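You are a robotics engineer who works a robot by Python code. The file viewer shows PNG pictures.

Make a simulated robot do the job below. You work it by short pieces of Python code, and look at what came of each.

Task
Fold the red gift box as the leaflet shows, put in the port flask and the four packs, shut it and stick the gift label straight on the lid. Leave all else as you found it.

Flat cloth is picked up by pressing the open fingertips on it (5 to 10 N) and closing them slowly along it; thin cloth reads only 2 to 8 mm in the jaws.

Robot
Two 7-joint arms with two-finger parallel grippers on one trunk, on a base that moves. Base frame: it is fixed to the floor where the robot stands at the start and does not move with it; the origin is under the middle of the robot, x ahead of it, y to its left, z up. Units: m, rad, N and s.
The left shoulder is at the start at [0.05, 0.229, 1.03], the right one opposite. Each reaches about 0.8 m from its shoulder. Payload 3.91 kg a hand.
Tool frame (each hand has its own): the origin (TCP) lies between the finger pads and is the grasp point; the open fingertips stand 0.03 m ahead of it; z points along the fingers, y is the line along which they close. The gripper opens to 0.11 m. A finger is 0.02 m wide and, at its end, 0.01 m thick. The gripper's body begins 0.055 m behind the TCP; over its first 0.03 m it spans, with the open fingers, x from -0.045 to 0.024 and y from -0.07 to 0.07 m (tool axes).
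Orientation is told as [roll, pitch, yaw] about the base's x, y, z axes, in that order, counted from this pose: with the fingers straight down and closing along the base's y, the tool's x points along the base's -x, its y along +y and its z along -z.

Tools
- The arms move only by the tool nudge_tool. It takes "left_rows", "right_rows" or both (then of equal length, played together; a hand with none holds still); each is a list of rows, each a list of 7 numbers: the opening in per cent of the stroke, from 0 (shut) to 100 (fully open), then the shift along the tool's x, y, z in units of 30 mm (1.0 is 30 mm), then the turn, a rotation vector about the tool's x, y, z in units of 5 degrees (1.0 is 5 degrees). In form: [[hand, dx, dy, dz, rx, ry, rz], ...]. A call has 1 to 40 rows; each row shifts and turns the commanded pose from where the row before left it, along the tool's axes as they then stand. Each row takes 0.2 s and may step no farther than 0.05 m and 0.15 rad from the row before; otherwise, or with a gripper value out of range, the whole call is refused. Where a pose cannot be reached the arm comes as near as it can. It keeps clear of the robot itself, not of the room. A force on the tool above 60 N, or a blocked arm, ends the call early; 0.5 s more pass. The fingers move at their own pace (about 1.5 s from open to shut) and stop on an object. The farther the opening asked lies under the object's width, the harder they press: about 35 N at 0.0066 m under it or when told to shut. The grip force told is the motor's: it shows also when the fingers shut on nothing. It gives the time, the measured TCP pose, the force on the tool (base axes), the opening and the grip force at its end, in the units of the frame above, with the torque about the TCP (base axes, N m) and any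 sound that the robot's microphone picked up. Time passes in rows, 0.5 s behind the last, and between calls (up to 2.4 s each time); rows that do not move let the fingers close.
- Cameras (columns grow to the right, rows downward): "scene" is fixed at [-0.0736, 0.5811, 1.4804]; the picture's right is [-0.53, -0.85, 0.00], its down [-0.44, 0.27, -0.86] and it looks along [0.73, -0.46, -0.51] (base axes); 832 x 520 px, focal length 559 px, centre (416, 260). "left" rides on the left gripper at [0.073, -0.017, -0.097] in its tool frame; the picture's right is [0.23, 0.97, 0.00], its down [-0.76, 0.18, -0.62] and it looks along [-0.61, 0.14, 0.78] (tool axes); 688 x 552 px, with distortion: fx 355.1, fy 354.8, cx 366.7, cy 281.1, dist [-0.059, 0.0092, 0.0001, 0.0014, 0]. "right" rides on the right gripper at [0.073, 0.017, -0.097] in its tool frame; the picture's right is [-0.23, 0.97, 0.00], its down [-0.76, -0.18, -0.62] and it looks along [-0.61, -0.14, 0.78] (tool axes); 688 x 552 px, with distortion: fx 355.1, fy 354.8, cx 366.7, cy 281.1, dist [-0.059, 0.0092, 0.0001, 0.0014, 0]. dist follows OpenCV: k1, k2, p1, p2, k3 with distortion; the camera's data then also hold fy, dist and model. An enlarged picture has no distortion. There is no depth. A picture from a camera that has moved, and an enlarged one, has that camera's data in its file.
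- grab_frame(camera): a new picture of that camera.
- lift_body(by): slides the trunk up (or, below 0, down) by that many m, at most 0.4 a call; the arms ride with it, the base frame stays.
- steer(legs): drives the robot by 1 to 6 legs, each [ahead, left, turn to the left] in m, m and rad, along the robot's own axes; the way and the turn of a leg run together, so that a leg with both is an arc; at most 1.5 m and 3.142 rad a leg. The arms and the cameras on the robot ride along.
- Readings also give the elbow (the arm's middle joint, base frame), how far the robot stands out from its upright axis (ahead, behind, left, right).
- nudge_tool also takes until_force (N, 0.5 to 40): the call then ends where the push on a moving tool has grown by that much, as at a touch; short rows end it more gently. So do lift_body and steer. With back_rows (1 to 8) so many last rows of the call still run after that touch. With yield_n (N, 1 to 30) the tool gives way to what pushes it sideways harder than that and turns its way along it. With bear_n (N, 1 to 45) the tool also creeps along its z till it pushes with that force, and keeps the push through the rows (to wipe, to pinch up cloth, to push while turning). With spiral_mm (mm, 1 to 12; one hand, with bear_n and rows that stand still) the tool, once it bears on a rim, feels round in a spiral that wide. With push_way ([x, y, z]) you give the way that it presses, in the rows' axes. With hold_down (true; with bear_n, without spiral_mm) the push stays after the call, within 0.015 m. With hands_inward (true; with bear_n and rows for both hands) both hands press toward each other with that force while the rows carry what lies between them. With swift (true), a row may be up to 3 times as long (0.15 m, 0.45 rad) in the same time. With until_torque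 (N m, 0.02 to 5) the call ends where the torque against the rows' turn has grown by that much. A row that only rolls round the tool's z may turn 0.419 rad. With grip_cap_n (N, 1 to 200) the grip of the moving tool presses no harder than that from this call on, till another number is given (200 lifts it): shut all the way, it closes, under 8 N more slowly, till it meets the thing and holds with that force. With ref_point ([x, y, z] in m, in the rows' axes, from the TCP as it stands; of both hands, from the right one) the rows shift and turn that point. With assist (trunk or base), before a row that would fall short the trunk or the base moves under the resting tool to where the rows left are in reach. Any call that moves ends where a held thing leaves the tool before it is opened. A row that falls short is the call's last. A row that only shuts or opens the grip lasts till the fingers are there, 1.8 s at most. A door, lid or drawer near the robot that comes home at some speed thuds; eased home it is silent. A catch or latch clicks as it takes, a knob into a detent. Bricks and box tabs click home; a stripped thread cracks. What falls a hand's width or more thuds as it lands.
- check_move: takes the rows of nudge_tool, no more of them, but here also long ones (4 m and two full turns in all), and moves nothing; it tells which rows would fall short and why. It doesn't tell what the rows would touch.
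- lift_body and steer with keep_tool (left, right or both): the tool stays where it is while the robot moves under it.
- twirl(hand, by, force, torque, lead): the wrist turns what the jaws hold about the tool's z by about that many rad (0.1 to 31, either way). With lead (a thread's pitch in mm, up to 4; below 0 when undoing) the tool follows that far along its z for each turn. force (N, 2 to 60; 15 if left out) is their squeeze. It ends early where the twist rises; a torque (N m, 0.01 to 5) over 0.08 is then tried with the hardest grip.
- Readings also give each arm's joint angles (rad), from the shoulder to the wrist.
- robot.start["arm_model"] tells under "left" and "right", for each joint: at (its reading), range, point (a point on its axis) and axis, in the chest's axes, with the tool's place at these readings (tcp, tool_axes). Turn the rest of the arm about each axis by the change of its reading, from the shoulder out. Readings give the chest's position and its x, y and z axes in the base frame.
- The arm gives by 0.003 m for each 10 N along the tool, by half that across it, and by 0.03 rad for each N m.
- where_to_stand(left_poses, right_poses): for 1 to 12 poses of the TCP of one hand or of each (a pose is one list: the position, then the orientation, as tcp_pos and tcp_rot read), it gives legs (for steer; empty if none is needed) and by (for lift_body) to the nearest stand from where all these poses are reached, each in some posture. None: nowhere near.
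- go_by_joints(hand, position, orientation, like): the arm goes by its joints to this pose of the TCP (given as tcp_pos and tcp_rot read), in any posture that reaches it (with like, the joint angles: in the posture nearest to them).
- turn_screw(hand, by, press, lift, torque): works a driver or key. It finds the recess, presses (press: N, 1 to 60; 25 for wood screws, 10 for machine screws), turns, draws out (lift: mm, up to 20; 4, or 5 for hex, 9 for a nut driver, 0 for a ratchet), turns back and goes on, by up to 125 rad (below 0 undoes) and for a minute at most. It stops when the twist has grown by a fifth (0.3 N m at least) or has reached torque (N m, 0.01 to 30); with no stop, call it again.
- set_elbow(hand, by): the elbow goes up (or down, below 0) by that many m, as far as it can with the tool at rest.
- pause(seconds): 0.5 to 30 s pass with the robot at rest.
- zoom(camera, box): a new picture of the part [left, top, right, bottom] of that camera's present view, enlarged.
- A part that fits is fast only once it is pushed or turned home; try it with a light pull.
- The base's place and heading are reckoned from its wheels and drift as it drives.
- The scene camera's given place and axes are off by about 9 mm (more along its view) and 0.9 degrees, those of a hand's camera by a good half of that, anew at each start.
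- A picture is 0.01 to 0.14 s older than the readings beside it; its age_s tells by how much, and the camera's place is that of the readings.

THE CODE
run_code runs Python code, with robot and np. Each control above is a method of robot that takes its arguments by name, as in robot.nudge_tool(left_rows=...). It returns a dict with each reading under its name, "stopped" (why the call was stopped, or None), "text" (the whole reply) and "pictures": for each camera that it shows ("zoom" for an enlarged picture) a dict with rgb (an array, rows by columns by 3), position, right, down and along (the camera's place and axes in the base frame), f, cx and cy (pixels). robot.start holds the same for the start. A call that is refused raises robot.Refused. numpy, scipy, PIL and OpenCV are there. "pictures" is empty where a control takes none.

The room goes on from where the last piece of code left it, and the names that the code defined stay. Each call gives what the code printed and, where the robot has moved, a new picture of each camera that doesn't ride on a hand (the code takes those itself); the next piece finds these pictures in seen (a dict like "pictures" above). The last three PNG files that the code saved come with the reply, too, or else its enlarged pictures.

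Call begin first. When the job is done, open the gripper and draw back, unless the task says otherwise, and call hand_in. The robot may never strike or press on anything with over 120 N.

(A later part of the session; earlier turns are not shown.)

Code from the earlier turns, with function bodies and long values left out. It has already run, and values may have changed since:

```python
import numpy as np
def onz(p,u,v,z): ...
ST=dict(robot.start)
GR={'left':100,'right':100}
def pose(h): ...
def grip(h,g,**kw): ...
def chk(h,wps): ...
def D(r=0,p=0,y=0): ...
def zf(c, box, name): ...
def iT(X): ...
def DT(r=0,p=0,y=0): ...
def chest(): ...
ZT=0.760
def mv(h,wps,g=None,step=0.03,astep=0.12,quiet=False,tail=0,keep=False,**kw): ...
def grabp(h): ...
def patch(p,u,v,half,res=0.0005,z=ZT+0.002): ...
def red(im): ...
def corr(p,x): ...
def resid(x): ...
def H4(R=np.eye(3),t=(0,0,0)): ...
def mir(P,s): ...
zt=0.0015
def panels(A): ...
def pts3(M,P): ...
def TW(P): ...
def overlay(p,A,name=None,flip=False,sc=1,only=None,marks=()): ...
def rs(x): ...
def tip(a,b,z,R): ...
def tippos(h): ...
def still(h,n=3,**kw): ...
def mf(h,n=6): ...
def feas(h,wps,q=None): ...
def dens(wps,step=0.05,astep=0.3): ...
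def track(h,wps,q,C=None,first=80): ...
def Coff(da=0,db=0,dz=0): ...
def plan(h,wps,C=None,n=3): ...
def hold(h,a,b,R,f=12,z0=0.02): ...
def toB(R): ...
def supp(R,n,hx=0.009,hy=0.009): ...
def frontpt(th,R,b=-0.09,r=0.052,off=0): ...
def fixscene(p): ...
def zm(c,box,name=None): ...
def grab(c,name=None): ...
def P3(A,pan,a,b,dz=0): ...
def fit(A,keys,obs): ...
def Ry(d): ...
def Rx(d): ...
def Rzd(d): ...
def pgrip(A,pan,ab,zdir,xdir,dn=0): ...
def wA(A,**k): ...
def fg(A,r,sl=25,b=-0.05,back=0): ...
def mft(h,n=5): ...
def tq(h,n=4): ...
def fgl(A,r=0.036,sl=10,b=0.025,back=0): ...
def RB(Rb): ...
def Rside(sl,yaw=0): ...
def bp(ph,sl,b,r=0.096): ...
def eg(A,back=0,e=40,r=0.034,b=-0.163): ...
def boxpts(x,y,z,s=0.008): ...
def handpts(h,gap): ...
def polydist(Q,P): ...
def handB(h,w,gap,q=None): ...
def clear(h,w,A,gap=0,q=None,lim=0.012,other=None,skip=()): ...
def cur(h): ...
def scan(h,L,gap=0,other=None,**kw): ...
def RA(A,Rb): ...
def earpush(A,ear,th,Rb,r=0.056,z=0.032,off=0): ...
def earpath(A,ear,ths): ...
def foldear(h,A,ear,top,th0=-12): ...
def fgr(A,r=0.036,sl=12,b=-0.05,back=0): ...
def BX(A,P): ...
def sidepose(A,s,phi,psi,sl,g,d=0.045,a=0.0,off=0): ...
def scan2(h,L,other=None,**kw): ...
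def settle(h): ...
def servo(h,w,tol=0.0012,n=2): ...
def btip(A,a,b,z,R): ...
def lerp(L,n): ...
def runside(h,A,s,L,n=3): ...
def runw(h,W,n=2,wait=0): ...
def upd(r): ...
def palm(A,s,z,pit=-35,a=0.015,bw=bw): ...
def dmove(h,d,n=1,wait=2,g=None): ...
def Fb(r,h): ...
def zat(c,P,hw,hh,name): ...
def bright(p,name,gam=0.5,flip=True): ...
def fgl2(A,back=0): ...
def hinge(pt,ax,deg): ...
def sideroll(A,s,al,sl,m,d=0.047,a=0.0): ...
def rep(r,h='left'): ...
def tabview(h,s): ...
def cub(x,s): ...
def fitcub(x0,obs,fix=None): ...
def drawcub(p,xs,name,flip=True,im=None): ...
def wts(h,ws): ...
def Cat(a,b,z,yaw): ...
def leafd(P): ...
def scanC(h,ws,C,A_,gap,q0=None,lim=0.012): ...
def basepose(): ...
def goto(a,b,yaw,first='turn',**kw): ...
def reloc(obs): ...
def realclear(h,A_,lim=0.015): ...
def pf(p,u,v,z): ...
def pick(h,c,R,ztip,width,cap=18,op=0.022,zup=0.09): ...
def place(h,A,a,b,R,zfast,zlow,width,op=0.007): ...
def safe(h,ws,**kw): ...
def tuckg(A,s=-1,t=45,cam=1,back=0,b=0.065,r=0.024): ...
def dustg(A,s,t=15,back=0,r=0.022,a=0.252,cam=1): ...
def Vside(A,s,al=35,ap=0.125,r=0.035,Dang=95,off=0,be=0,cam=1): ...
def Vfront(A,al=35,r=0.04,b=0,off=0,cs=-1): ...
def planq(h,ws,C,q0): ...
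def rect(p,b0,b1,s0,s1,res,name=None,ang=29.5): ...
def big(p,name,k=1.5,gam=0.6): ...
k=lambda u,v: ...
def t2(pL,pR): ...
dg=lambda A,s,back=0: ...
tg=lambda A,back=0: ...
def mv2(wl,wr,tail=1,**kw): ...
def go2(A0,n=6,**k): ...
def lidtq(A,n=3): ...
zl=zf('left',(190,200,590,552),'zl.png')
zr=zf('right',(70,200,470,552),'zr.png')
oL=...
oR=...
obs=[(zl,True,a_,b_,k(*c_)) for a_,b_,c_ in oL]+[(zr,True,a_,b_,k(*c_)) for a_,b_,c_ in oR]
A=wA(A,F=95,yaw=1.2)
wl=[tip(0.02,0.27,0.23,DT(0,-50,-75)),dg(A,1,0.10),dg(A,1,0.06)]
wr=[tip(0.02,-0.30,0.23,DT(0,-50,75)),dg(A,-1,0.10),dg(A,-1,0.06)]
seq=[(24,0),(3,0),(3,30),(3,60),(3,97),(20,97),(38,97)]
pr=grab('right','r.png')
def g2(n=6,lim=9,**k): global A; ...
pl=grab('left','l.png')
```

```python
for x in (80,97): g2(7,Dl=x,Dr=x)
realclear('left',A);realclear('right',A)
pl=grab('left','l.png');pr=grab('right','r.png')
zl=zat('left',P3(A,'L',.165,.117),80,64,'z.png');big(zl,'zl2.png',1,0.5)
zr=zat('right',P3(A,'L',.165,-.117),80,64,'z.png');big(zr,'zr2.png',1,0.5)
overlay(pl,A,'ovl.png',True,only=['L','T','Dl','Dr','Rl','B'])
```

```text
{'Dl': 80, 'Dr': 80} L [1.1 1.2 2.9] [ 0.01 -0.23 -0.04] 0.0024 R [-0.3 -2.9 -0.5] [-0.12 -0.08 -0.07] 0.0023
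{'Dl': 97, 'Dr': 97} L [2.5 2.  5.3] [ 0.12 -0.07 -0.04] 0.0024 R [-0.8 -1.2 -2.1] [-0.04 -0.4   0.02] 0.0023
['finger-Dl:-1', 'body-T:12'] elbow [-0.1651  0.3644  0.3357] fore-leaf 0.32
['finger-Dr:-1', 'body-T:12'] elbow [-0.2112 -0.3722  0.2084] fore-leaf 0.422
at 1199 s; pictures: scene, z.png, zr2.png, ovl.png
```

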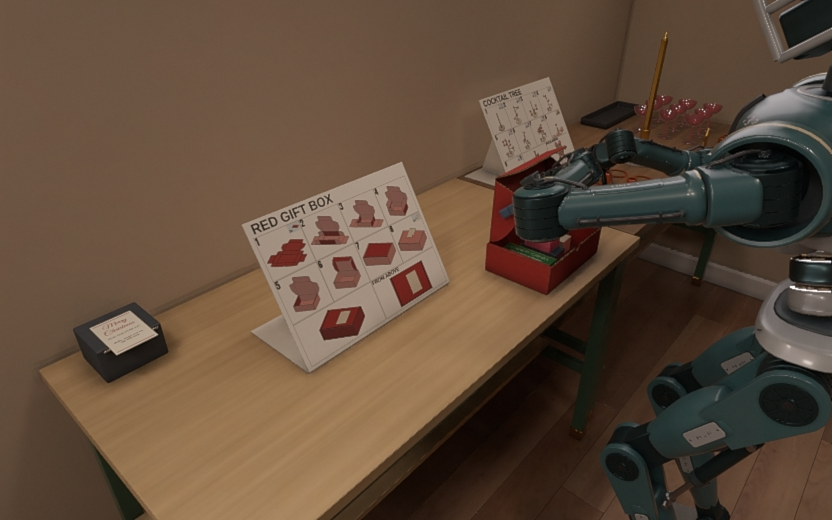

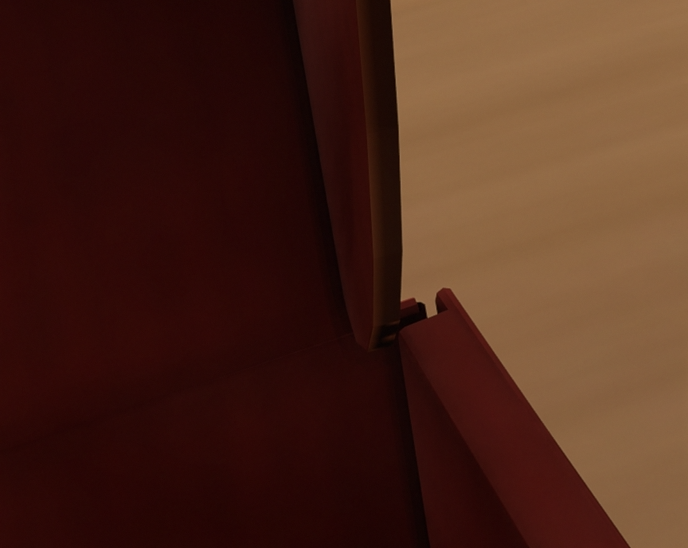

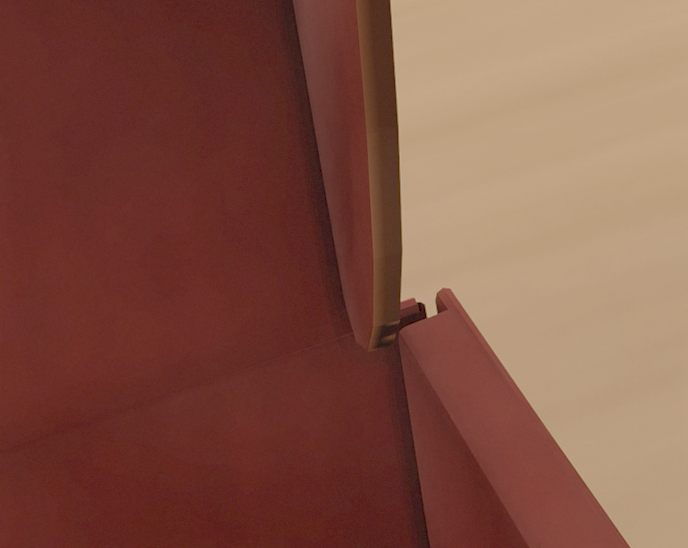

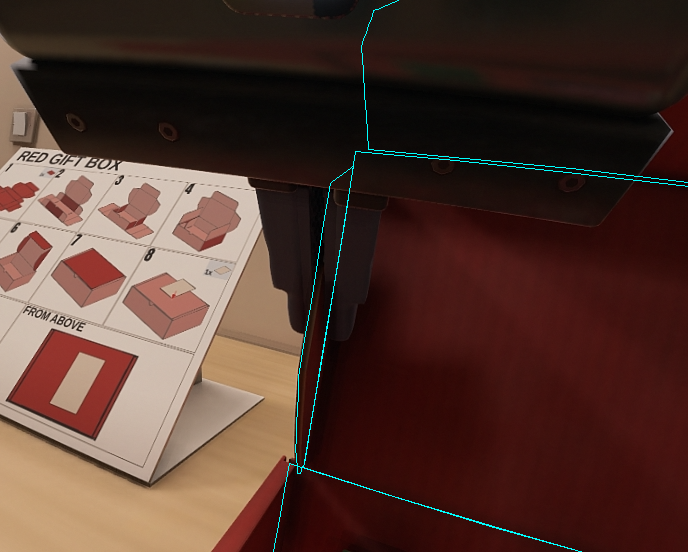

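```python
for x in (14,24,32,39): g2(5,L=x)
realclear('left',A,0.03);realclear('right',A,0.03)
zl=zat('left',P3(A,'L',.18,.117),120,96,'z.png');big(zl,'zl2.png',1,0.5)
zr=zat('right',P3(A,'L',.18,-.117),120,96,'z.png');big(zr,'zr2.png',1,0.5)
ps=zat('scene',(0.0,-0.01,0.12),90,60,'zs.png')
```

```text
{'L': 14} L [0.7 2.1 2.9] [ 0.13 -0.18  0.04] 0.0024 R [ 0.2 -2.7 -1.5] [-0.1  -0.19 -0.1 ] 0.0023
{'L': 24} L [0.1 2.9 5.2] [ 0.08 -0.11  0.14] 0.0024 R [ 0.9 -2.9 -1.7] [-0.06 -0.17 -0.1 ] 0.0023
{'L': 32} L [0.1 1.8 3.3] [ 0.07 -0.19  0.07] 0.0024 R [ 1.  -1.2 -0.5] [-0.1  -0.06 -0.04] 0.0023
{'L': 39} L [-1.6  2.3  1.9] [ 0.03 -0.25  0.11] 0.0024 R [ 1.8 -3.   0.9] [-0.06  0.02 -0.12] 0.0023
['finger-L:19', 'finger-Dl:-1', 'body-T:9', 'body-Dl:26', 'cam-F:20'] elbow [-0.1844  0.3471  0.266 ] fore-leaf 0.322
['finger-L:17', 'finger-Dr:-1', 'body-T:10', 'body-Dr:22', 'cam-F:17'] elbow [-0.2838 -0.3959  0.1616] fore-leaf 0.429
at 1209 s; pictures: scene, z.png, zr2.png, zs.png
```

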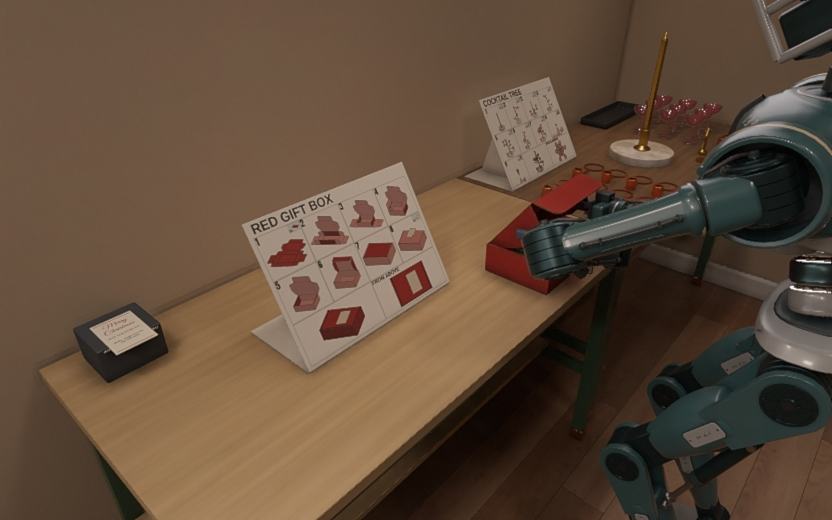

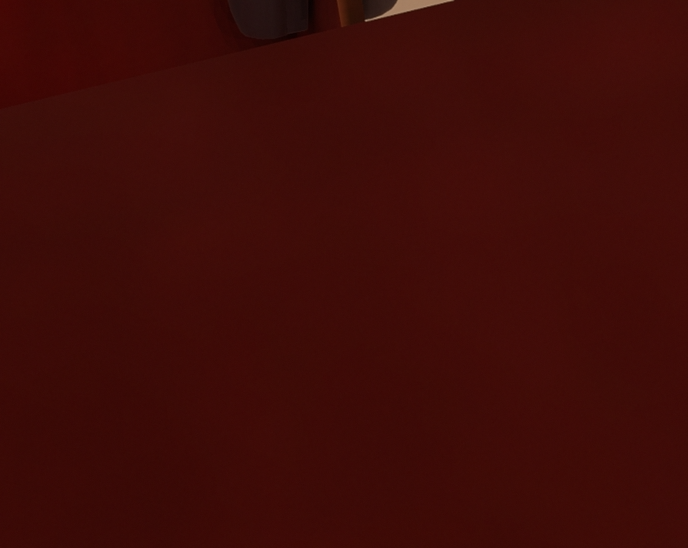

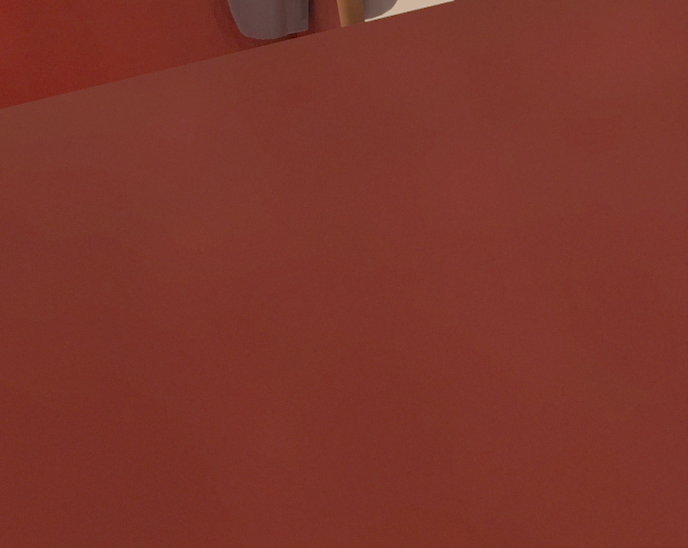

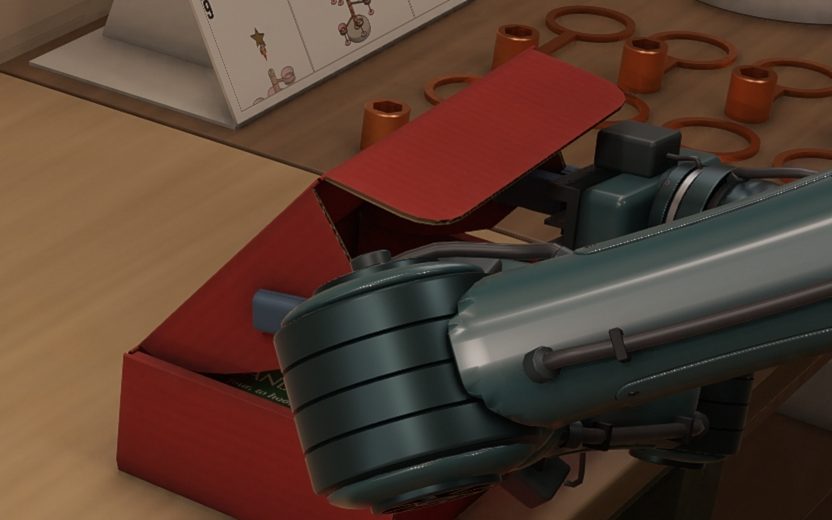

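```python
def lidpress(A,ap=0.135,b=-0.02,off=0,R=None):
    M=panels(A)['L'][0];n=M[:3,2]
    P=(M@np.array([0.157+ap,b,zt,1]))[:3]-(0.0015+off)*n
    return P
A9=wA(A,Dr=90)
Rv=RA(A,D(0,0,0))
w1=dg(A9,-1,0.065)
print(np.round(iT(w1[0]),3),np.round(toB(w1[1]),2))
wr=[dg(A9,-1),w1,tip(-0.04,-0.23,0.17,DT(0,-60,35)),tip(-0.02,-0.23,0.25,DT(0,-15,10)),tip(0.02,-0.05,0.25,Rv)]
chk('right',wr)
scan('right',[(w,A9) for w in dens(wr)],gap=0.02,other=cur('left'))
```

```text
[-0.057 -0.134  0.133] [[-0.09 -0.02  1.  ]
 [-0.    1.    0.02]
 [-1.   -0.   -0.09]]
every row is in reach
  e0.000 m0.53 [ 0.037 -0.132  0.125] ['finger-Dr:8']
  e0.000 m0.44 [ 0.005 -0.133  0.128] ['finger-Dr:8']
  e0.000 m0.35 [-0.027 -0.134  0.13 ] ['finger-Dr:10']
  e0.000 m0.18 [-0.03  -0.165  0.143] []
  e0.000 m0.11 [-0.034 -0.197  0.157] []
  e0.000 m0.16 [-0.04 -0.23  0.17] []
  e0.000 m0.14 [-0.031 -0.23   0.195] []
  e0.000 m0.26 [-0.025 -0.23   0.222] []
  e0.000 m0.40 [-0.02 -0.23  0.25] []
  e0.000 m0.46 [-0.01  -0.185  0.25 ] []
  e0.000 m0.49 [ 0.   -0.14  0.25] []
  e0.000 m0.49 [ 0.01  -0.095  0.25 ] []
  e0.000 m0.46 [ 0.02 -0.05  0.25] []
at 1209 s; pictures: scene
```

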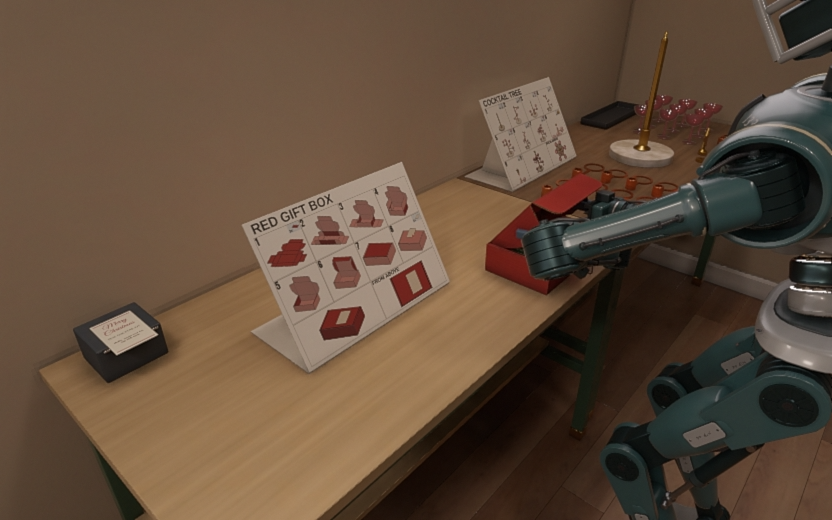

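```python
mv('right',[dg(wA(A,Dr=x),-1) for x in (95,93,91)],keep=True,quiet=True,tail=1);A=wA(A,Dr=91)
print(mft('right'),mft('left'))
grip('right',19);print(mft('right'),mft('left'))
safe('right',[dg(A,-1,0.078)],step=0.012,keep=True,quiet=True)
safe('right',[tip(-0.035,-0.20,0.16,DT(0,-70,20)),tip(-0.015,-0.25,0.17,DT(0,-55,55))],keep=True,tail=2,g=60)
print(mft('left'))
pr=grab('right','r.png');big(pr,'r2.png',1.3,0.6)
```

```text
(array([ 1.9, -2.5, -0.4]), array([-0.05,  0.09, -0.16])) (array([-1.7,  2.6,  2.4]), array([ 0.02, -0.18,  0.1 ]))
t 1212.7 stopped: None
  right p [ 0.007  -0.1317  0.1278] rpy [  6.9 -84.8  -5.8] F [-0.8  0.7 -1.3] T [-0.03  0.02 -0.03] gap 0.0206 gf 0.0
(array([-0.2,  0.2, -0.1]), array([0.02, 0.02, 0.02])) (array([0.3, 2.7, 1.9]), array([-0.01, -0.05,  0.11]))
every row is in reach
every row is in reach
t 1219.4 stopped: None
  right p [-0.0273 -0.2705  0.1866] rpy [  0.6 -55.2  54.9] F [-0.1  0.1 -0.3] T [0.03 0.01 0.  ] gap 0.0657 gf 0.0
(array([-0.8,  2.5,  1.6]), array([-0.  ,  0.02,  0.1 ]))
at 1220 s; pictures: scene, r.png, r2.png
```

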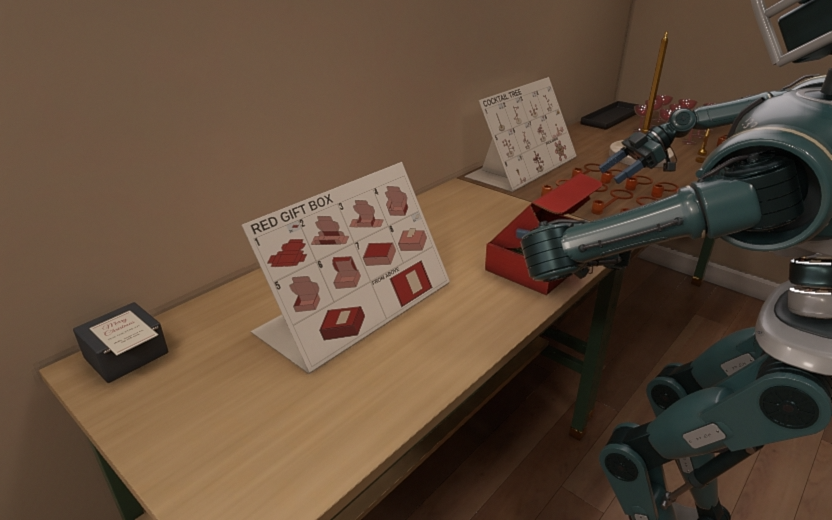

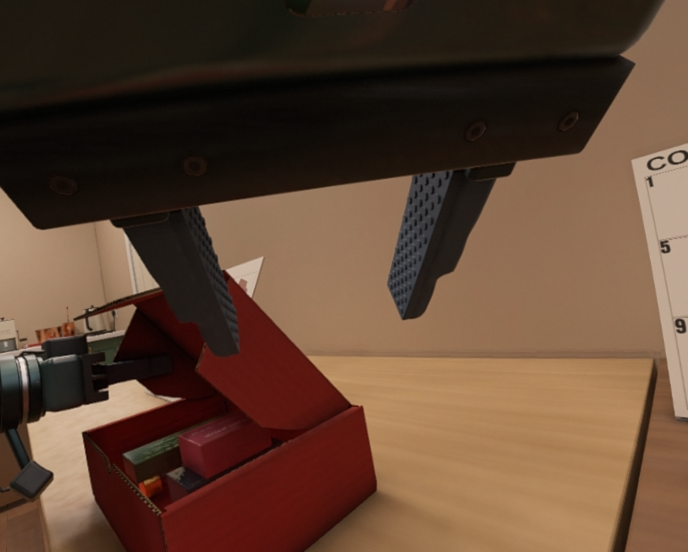

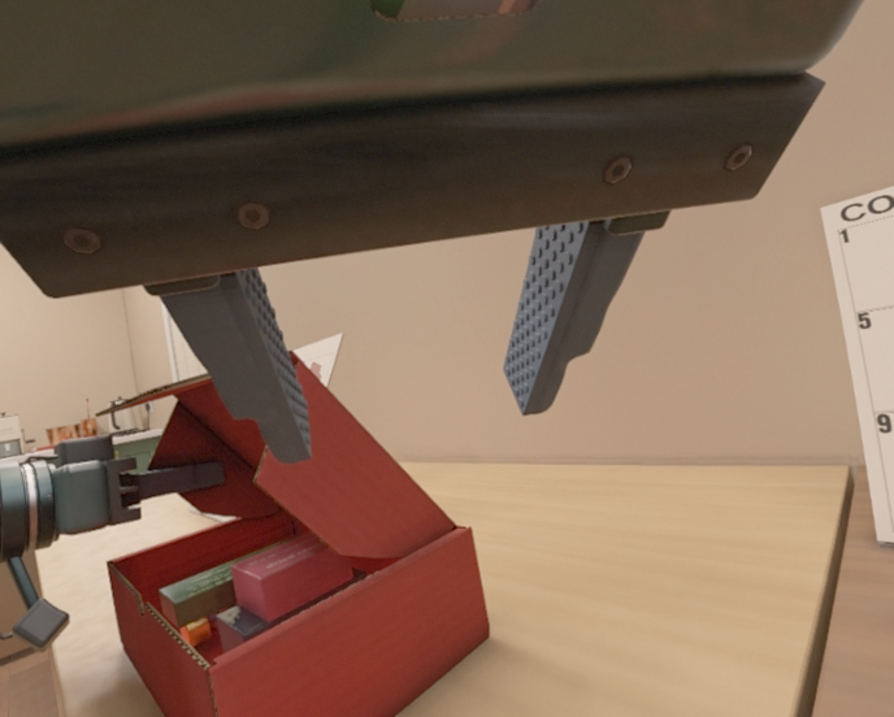

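```python
Rv=RA(A,D(0,0,0))
def lp(A,off=0,ap=0.13,b=-0.02):
    P=lidpress(A,ap,b,off);return tip(*(P+Rzd(A['yaw'])@np.array([0.008,0,0])),Rv)
wr=[tip(-0.01,-0.25,0.25,DT(0,-20,20)),tip(0.03,-0.06,0.25,Rv),lp(A,0.02)]
chk('right',wr+[lp(wA(A,L=x)) for x in (39,55,70)])
scan('right',[(w,A) for w in dens([pose('right')]+wr)],gap=0.066,other=cur('left'))
safe('right',wr,keep=True,tail=1,quiet=True)
r=mv('right',[lp(A,-0.002)],step=0.003,keep=True,until_force=1.5)
print(tippos('right'),iT(lp(A)[0])-[0,0,0.03],mft('right'),mft('left'))
```

```text
every row is in reach
  e0.000 m0.49 [-0.014 -0.25   0.169] []
  e0.000 m0.39 [-0.011 -0.25   0.195] []
  e0.000 m0.38 [-0.009 -0.25   0.222] []
  e0.000 m0.46 [-0.01 -0.25  0.25] []
  e0.000 m0.51 [ 0.    -0.203  0.25 ] []
  e0.000 m0.50 [ 0.01  -0.155  0.25 ] []
  e0.000 m0.49 [ 0.02  -0.108  0.25 ] []
  e0.000 m0.44 [ 0.03 -0.06  0.25] []
  e0.000 m0.48 [ 0.042 -0.047  0.221] []
  e0.000 m0.50 [ 0.054 -0.035  0.191] []
every row is in reach
t 1226.7 stopped: stopped in row 8 (right hand): the force on the tool changed by as much as was asked; the commanded pose now lies on the row's line, as far along as the tool got
  right p [ 0.0375 -0.0346  0.2095] rpy [-0.1  0.1  1.6] F [1.2 0.4 0.7] T [ 0.02  0.   -0.01] gap 0.0657 gf 0.0
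  ## stopped in row 8 (right hand): the force on the tool changed by as much as was asked; the commanded pose now lies on the row's line, as far along as the tool got
[ 0.0374 -0.0347  0.1795] [ 0.0377 -0.0353  0.1794] (array([0.1, 0.2, 0. ]), array([-0.01,  0.03, -0.02])) (array([0.1, 0.6, 0.4]), array([-0.02,  0.05, -0.03]))
at 1229 s; pictures: scene
```

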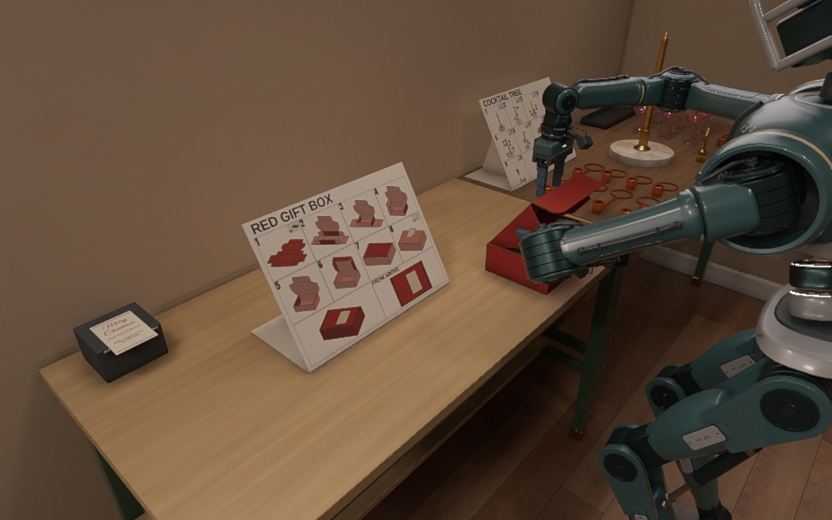

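```python
A91=wA(A,Dl=91)
wl=[dg(A91,1,0.078),tip(-0.035,0.175,0.16,DT(0,-70,-20)),tip(-0.015,0.235,0.17,DT(0,-55,-55))]
t=chk('left',[dg(A91,1)]+wl)['text'];assert 'short' not in t
scan('left',[(w,A91) for w in dens([dg(A91,1)]+wl)],gap=0.02,other=cur('right'))
mv('left',[dg(wA(A,Dl=x),1) for x in (95,93,91)],keep=True,quiet=True,tail=1);A=A91
grip('left',19);print(mft('right'),mft('left'))
mv('left',wl[:1],step=0.012,keep=True,quiet=True)
mv('left',wl[1:2],keep=True,quiet=True)
mv('left',wl[2:],keep=True,tail=4,g=100)
print(mft('right'))
pl=grab('left','l.png');big(pl,'l2.png',1.3,0.6);overlay(pl,A,'ovl.png',True,only=['L','T','Dl','Dr','Rl','F'],sc=1.3)
```

```text
every row is in reach
  e0.000 m0.50 [0.032 0.101 0.125] ['finger-Dl:8']
  e0.000 m0.39 [-0.006  0.1    0.128] ['finger-Dl:8']
  e0.000 m0.30 [-0.045  0.099  0.132] []
  e0.000 m0.13 [-0.039  0.137  0.146] []
  e0.000 m0.08 [-0.035  0.175  0.16 ] []
  e0.000 m0.18 [-0.027  0.194  0.163] []
  e0.000 m0.33 [-0.021  0.214  0.167] []
  e0.000 m0.51 [-0.015  0.235  0.17 ] []
t 1230.2 stopped: None
  left p [0.0006 0.0992 0.1276] rpy [ -7.8 -84.9   9.9] F [-0.7  0.5 -0.5] T [ 0.01 -0.03  0.01] gap 0.0205 gf 0.1
(array([ 0.7, -0.1,  0.3]), array([-0.01,  0.  , -0.05])) (array([-0. , -0. , -0.1]), array([-0.02, -0.  ,  0.02]))
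t 1240.4 stopped: None
  left p [-0.0306  0.2526  0.1872] rpy [  0.1 -55.2 -54.9] F [-0.2  1.   0.4] T [ 0.03 -0.01  0.  ] gap 0.1098 gf 0.2
(array([ 0.6, -0. ,  0.7]), array([ 0.01, -0.03, -0.05]))
at 1241 s; pictures: scene, l.png, l2.png, ovl.png
```

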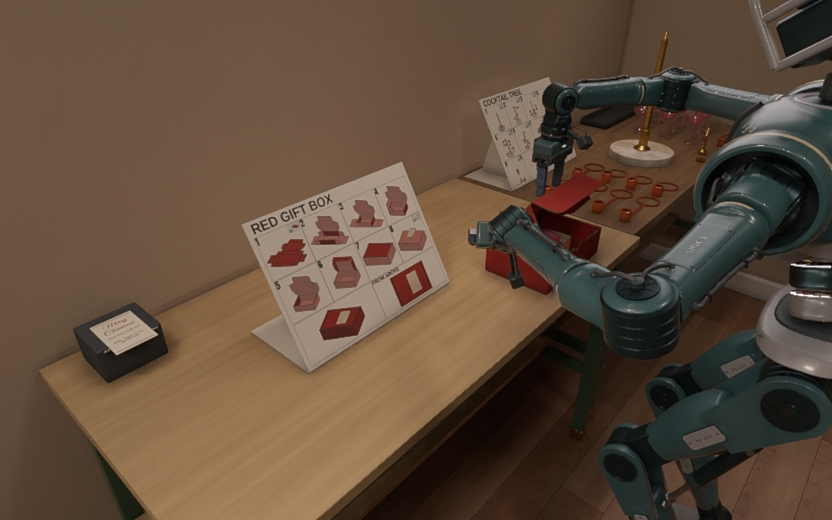

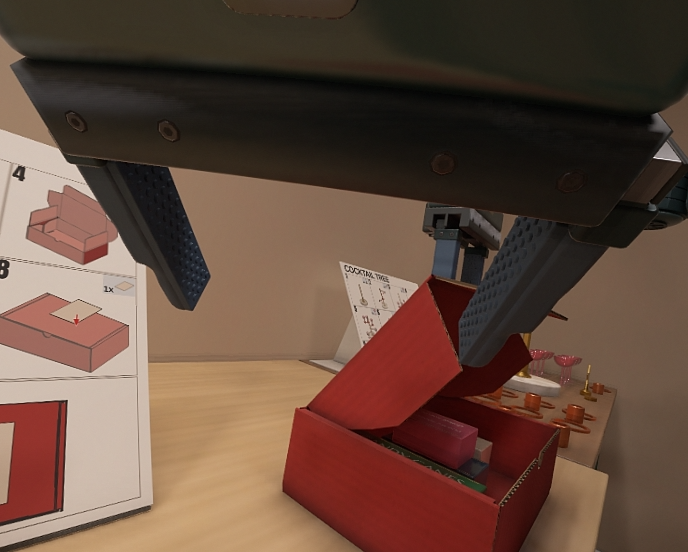

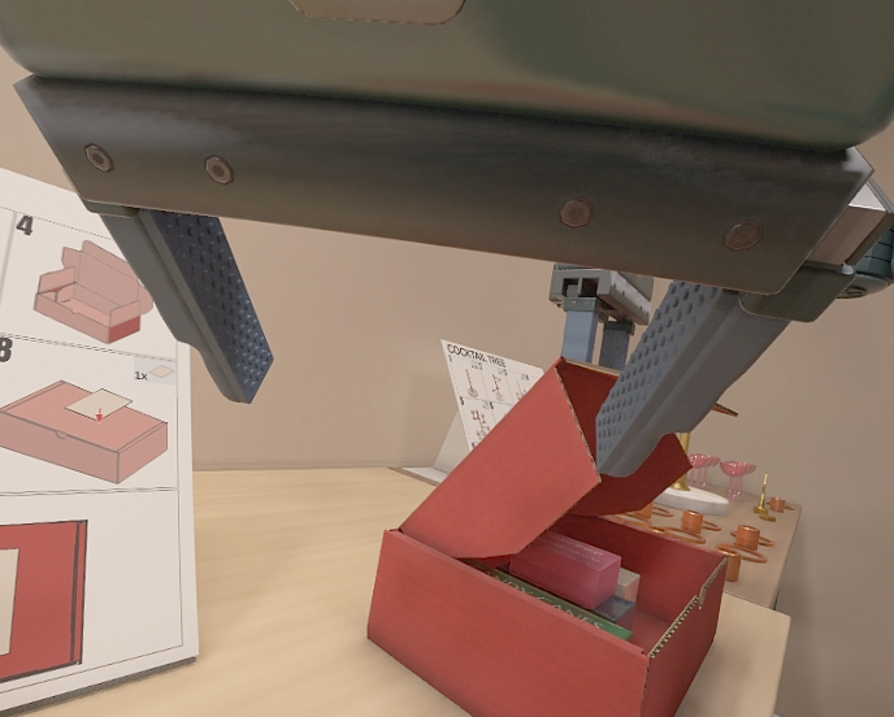

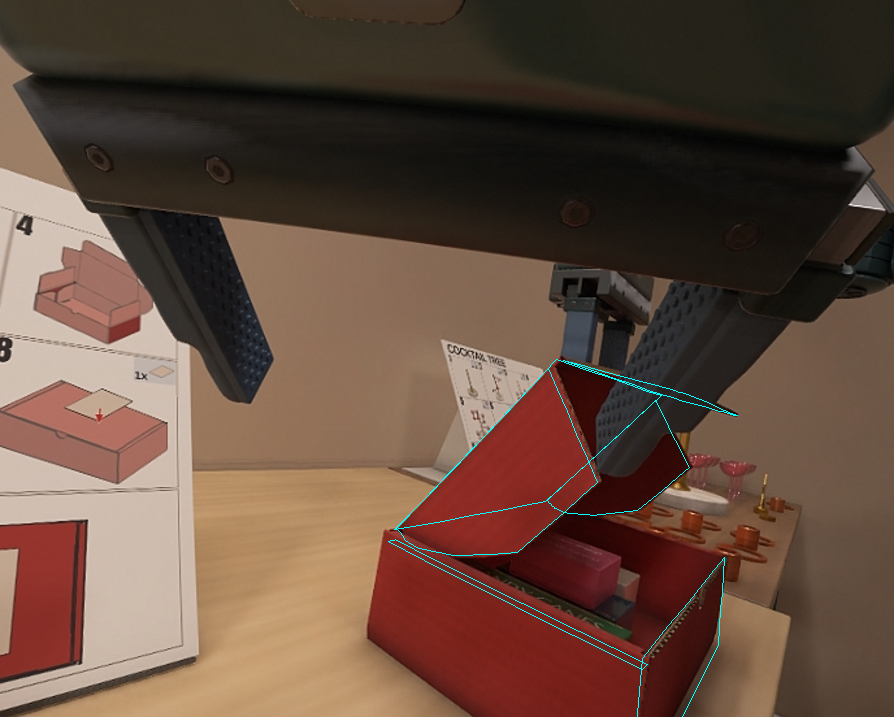

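```python
L0=A['L']
for x in (46,54,62,70):
    r=mv('right',[lp(wA(A,L=y),-0.001) for y in np.linspace(L0,x,5)[1:]],keep=True,quiet=True,tail=1);L0=x
    F,Tq=mft('right');print(x,F,Tq)
    if np.linalg.norm(F)>7 or r['bad']: break
A=wA(A,L=L0)
safe('left',[tip(-0.05,0.25,0.15,DT(0,-50,-70))],tail=2,keep=True)
pl=grab('left','l.png');big(pl,'l2.png',1.3,0.6);overlay(pl,A,'ovl.png',True,only=['L','T','Dl','Dr','Rl','F'],sc=1.3)
```

```text
46 [0.9 0.3 0.8] [ 0.04 -0.05 -0.04]
54 [0.4 0.1 1.8] [-0.01  0.    0.01]
62 [ 1.1 -1.1  1.2] [ 0.01 -0.03  0.01]
70 [ 0.2 -0.1  1.9] [-0.02 -0.   -0.01]
every row is in reach
t 1251.3 stopped: None
  left p [-0.0616  0.2711  0.1692] rpy [ -0.2 -50.5 -69.5] F [-0.1  0.4 -0.6] T [-0.01  0.01  0.03] gap 0.1098 gf 0.1
at 1251 s; pictures: scene, l.png, l2.png, ovl.png
```

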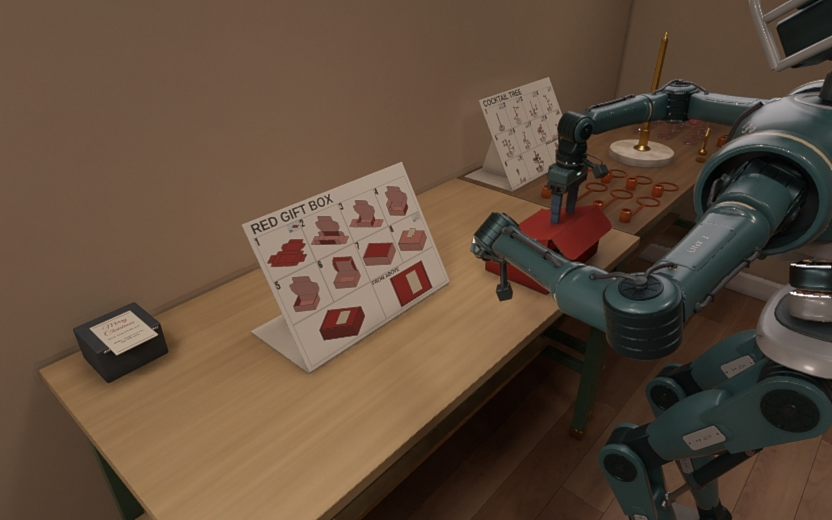

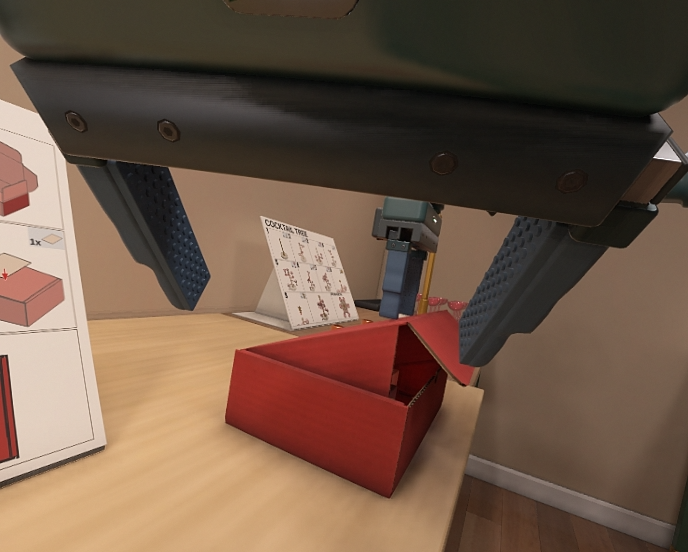

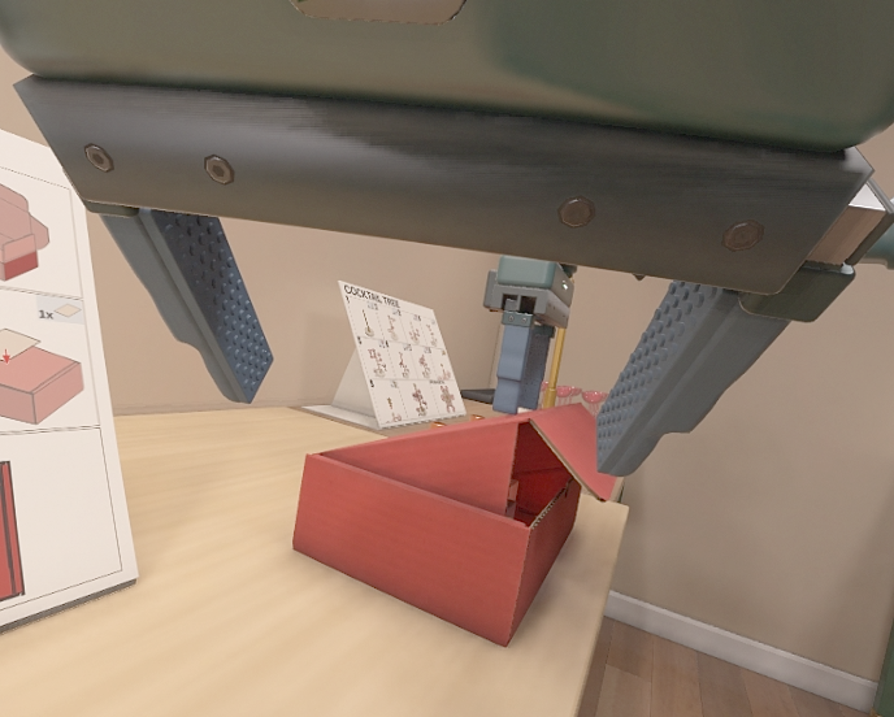

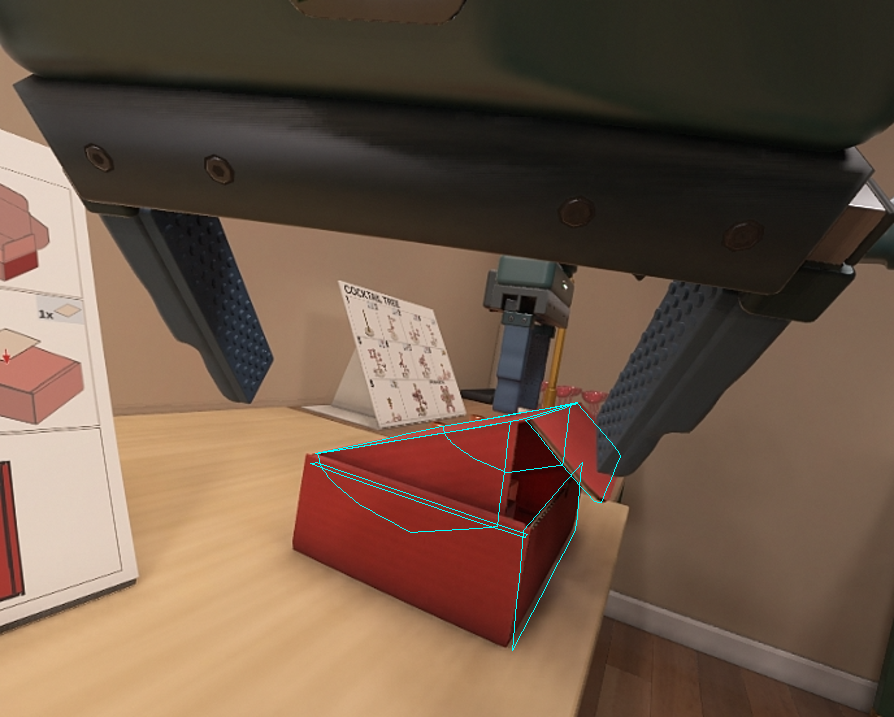

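```python
L0=70
for x in (62,54,46):
    r=mv('right',[lp(wA(A,L=y),-0.001) for y in np.linspace(L0,x,5)[1:]],keep=True,quiet=True,tail=1);L0=x
    print(x,mft('right',8))
zl=zf('left',(200,250,520,520),'z.png');big(zl,'zl2.png',1.5,0.6)
```

```text
62 (array([ 0.1, -0.1,  0. ]), array([-0.01, -0.01,  0.01]))
54 (array([-0. ,  0. ,  0.1]), array([ 0.01, -0.01,  0.  ]))
46 (array([ 0. , -0. ,  0.1]), array([-0.  ,  0.05,  0.01]))
at 1260 s; pictures: scene, z.png, zl2.png
```

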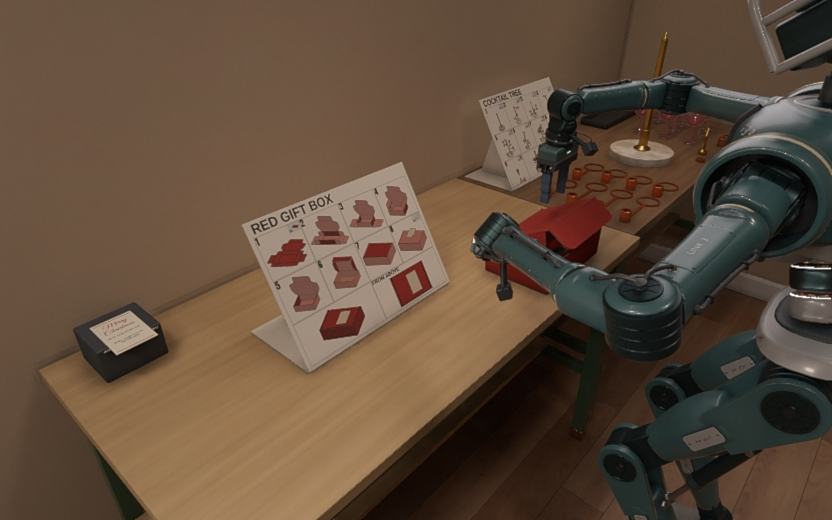

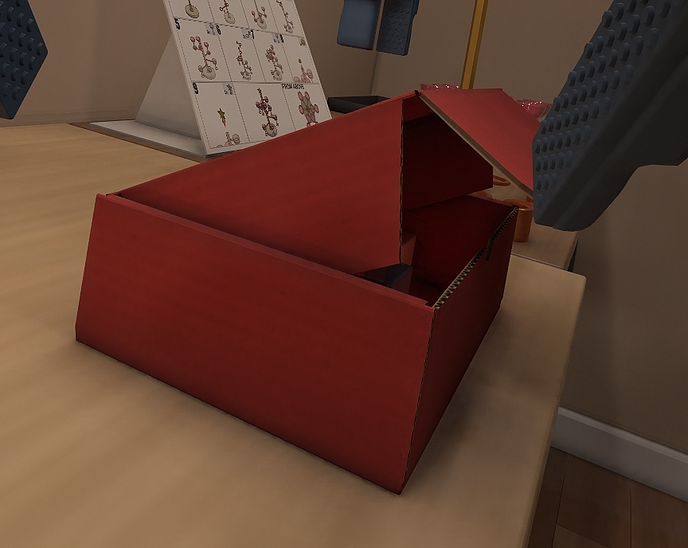

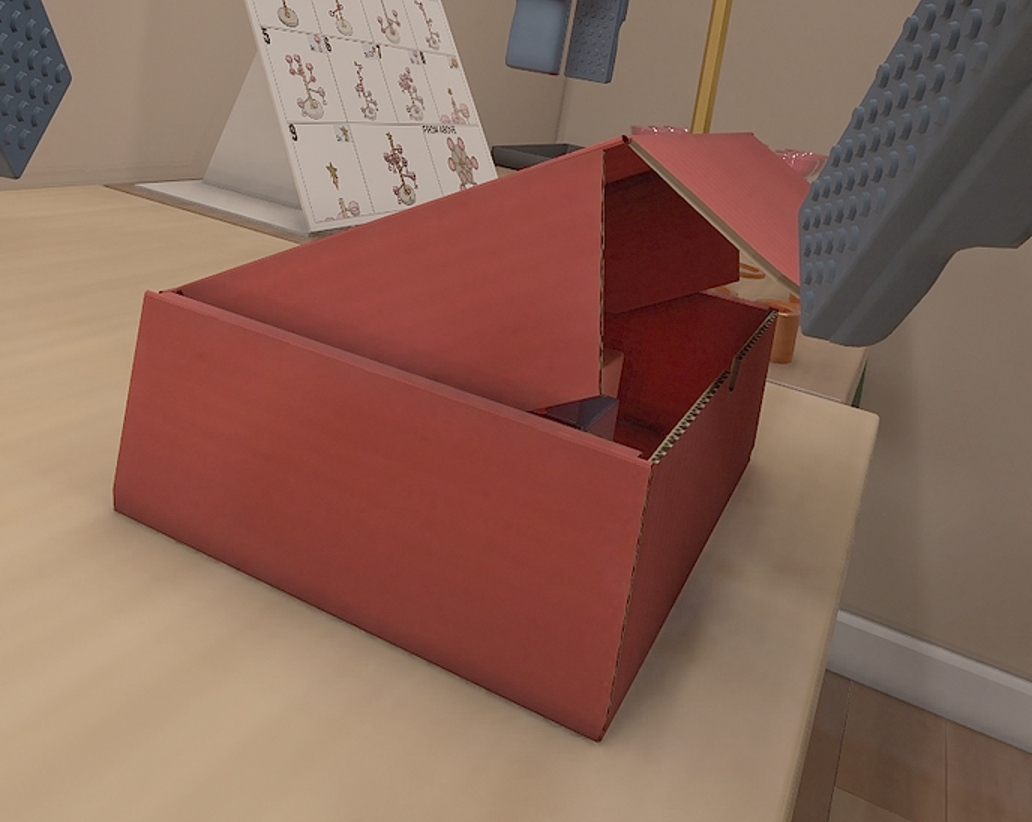

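```python
A=wA(A,L=61)
safe('right',[tip(0.0,-0.20,0.20,DT(0,-15,30)),tip(-0.05,-0.275,0.15,DT(0,-50,72))],keep=True,g=100,tail=3,quiet=True)
safe('left',[tip(-0.06,0.25,0.15,DT(0,-50,-76))],tail=2,keep=True,quiet=True)
zl=zf('left',(180,250,500,520),'z.png');big(zl,'zl2.png',1.5,0.6)
zr=zf('right',(150,250,470,520),'z.png');big(zr,'zr2.png',1.5,0.6)
import os;os.remove('z.png')
```

```text
every row is in reach
every row is in reach
at 1264 s; pictures: scene, zl2.png, zr2.png
```

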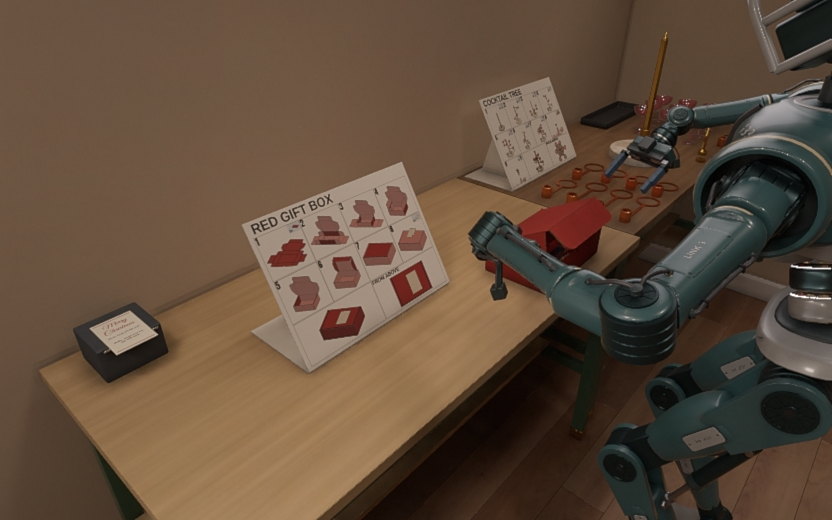

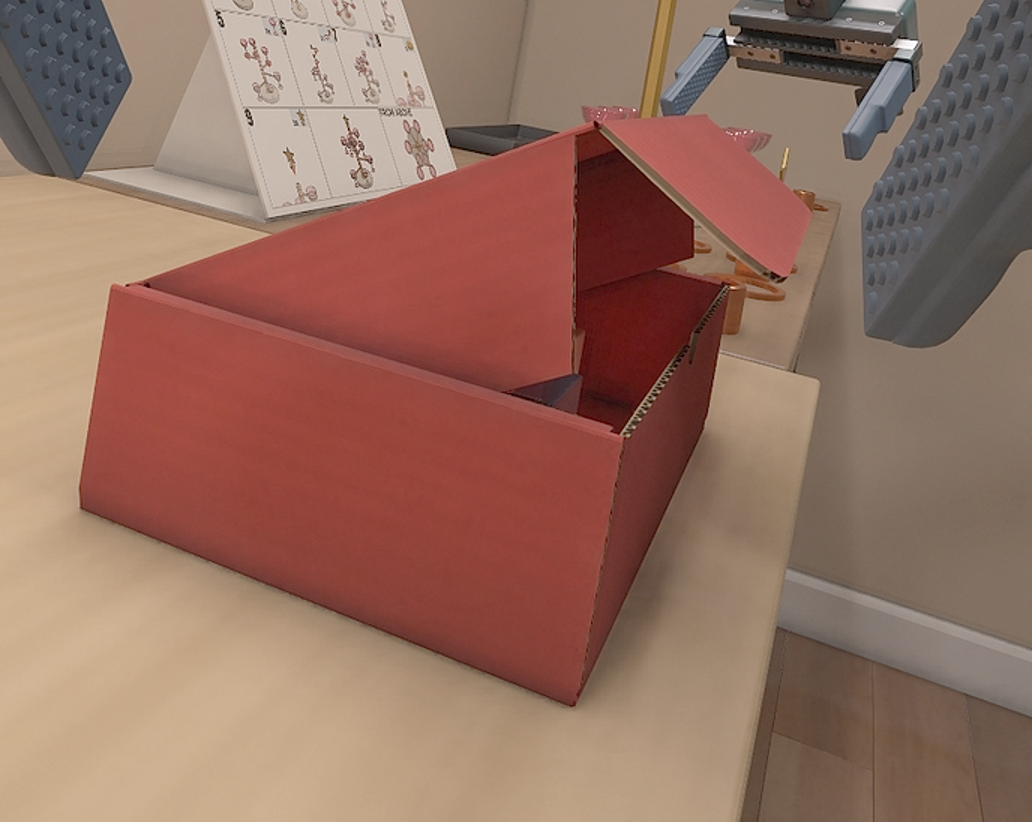

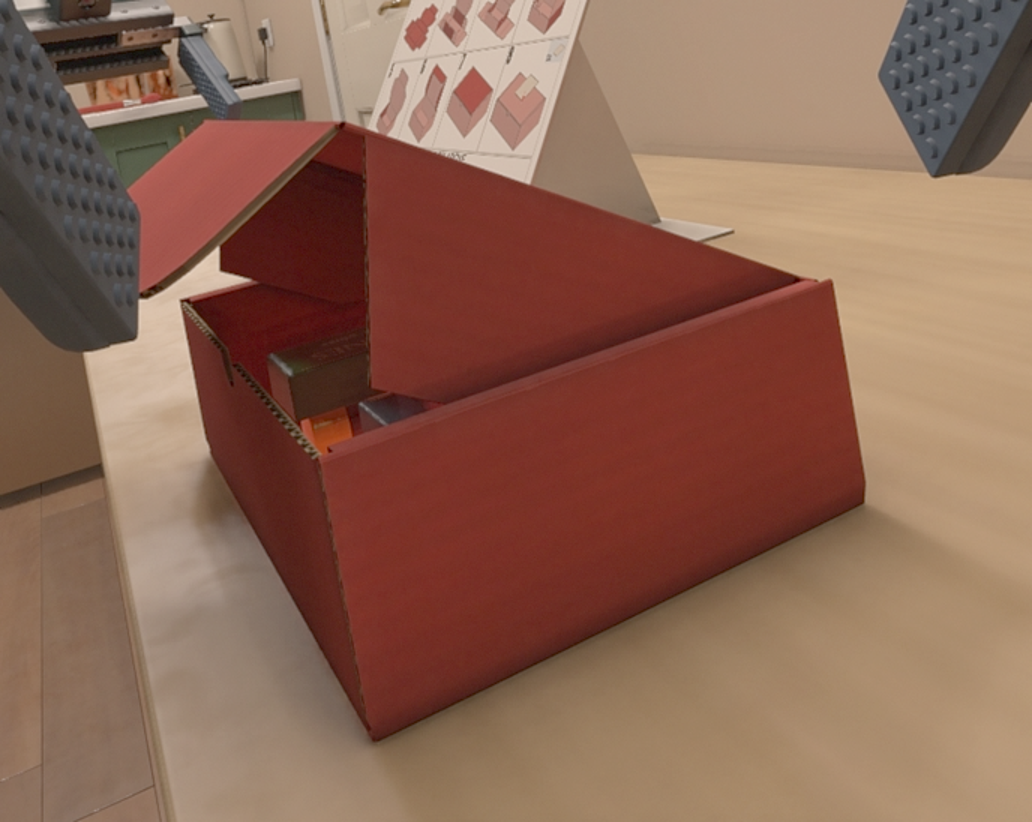

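```python
oL=[('L',(.32,.117),(596,126)),('L',(.32,-.117),(707,118)),('Dl',(.291,.18),(574,373)),('Dr',(.291,-.18),(693,257)),('T',(.386,.098),(785,277)),('T',(.386,-.098),(811,213)),('L',(.157,.117),(146,286))]
oR=[('L',(.32,-.117),(342,126)),('L',(.32,.117),(209,123)),('Dr',(.291,-.18),(370,388)),('Dl',(.291,.18),(221,271)),('T',(.386,-.098),(141,296)),('L',(.157,-.117),(799,281))]
obs=[(zl,True,a_,b_,k(*c_)) for a_,b_,c_ in oL]+[(zr,True,a_,b_,k(*c_)) for a_,b_,c_ in oR]
A=fit(A,['a','b','z','yaw','L','T','Dl','Dr'],obs)
for n,pL,pR in [('Ltl',(596,126),(209,123)),('Ltr',(707,118),(342,126)),('Fl',(626,434),(185,302)),('Fr',(726,289),(319,457))]:
    print(n,*t2(pL,pR))
print(np.round(P3(A,'L',.157,.117),4),np.round(P3(A,'L',.157,-.117),4),np.round(P3(A,'F',-.157,.125),4),np.round(P3(A,'F',-.157,-.125),4))
print(np.round(P3(A,'L',.32,.117),4),np.round(P3(A,'L',.32,-.117),4))
overlay(zl,A,'ovl.png',True,sc=1.5,only=['L','T','Dl','Dr','F']);overlay(zr,A,'ovr.png',True,sc=1.5,only=['L','T','Dl','Dr','F'])
```

```text
{'a': 0.0144, 'b': -0.0168, 'z': -0.0041, 'yaw': 0.8033, 'L': 62.1249, 'T': 61.2811, 'Dl': 89.9164, 'Dr': 88.702} res [ 2. -2. -1.  0. -0.  0. -3. -0. -2. -5. -4. -1. -1. -3. -4.  1. -1.  2.
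 -2.  4. -2.  3.  2. -0. -1.  1.]
Ltl [-0.042   0.0979  0.1541] [0.0011, 0.0011]
Ltr [-0.0382 -0.1297  0.154 ] [0.0001, 0.0001]
Fl [-0.0661  0.1026  0.0736] [0.0009, 0.0009]
Fr [-0.0608 -0.1383  0.0721] [0.0013, 0.0013]
[0.1    0.1014 0.0732] [ 0.1033 -0.1326  0.0732] [-0.0665  0.1071  0.0718] [-0.063  -0.1429  0.0718]
[-0.0413  0.0994  0.1543] [-0.038  -0.1345  0.1543]
at 1264 s; pictures: ovl.png, ovr.png
```

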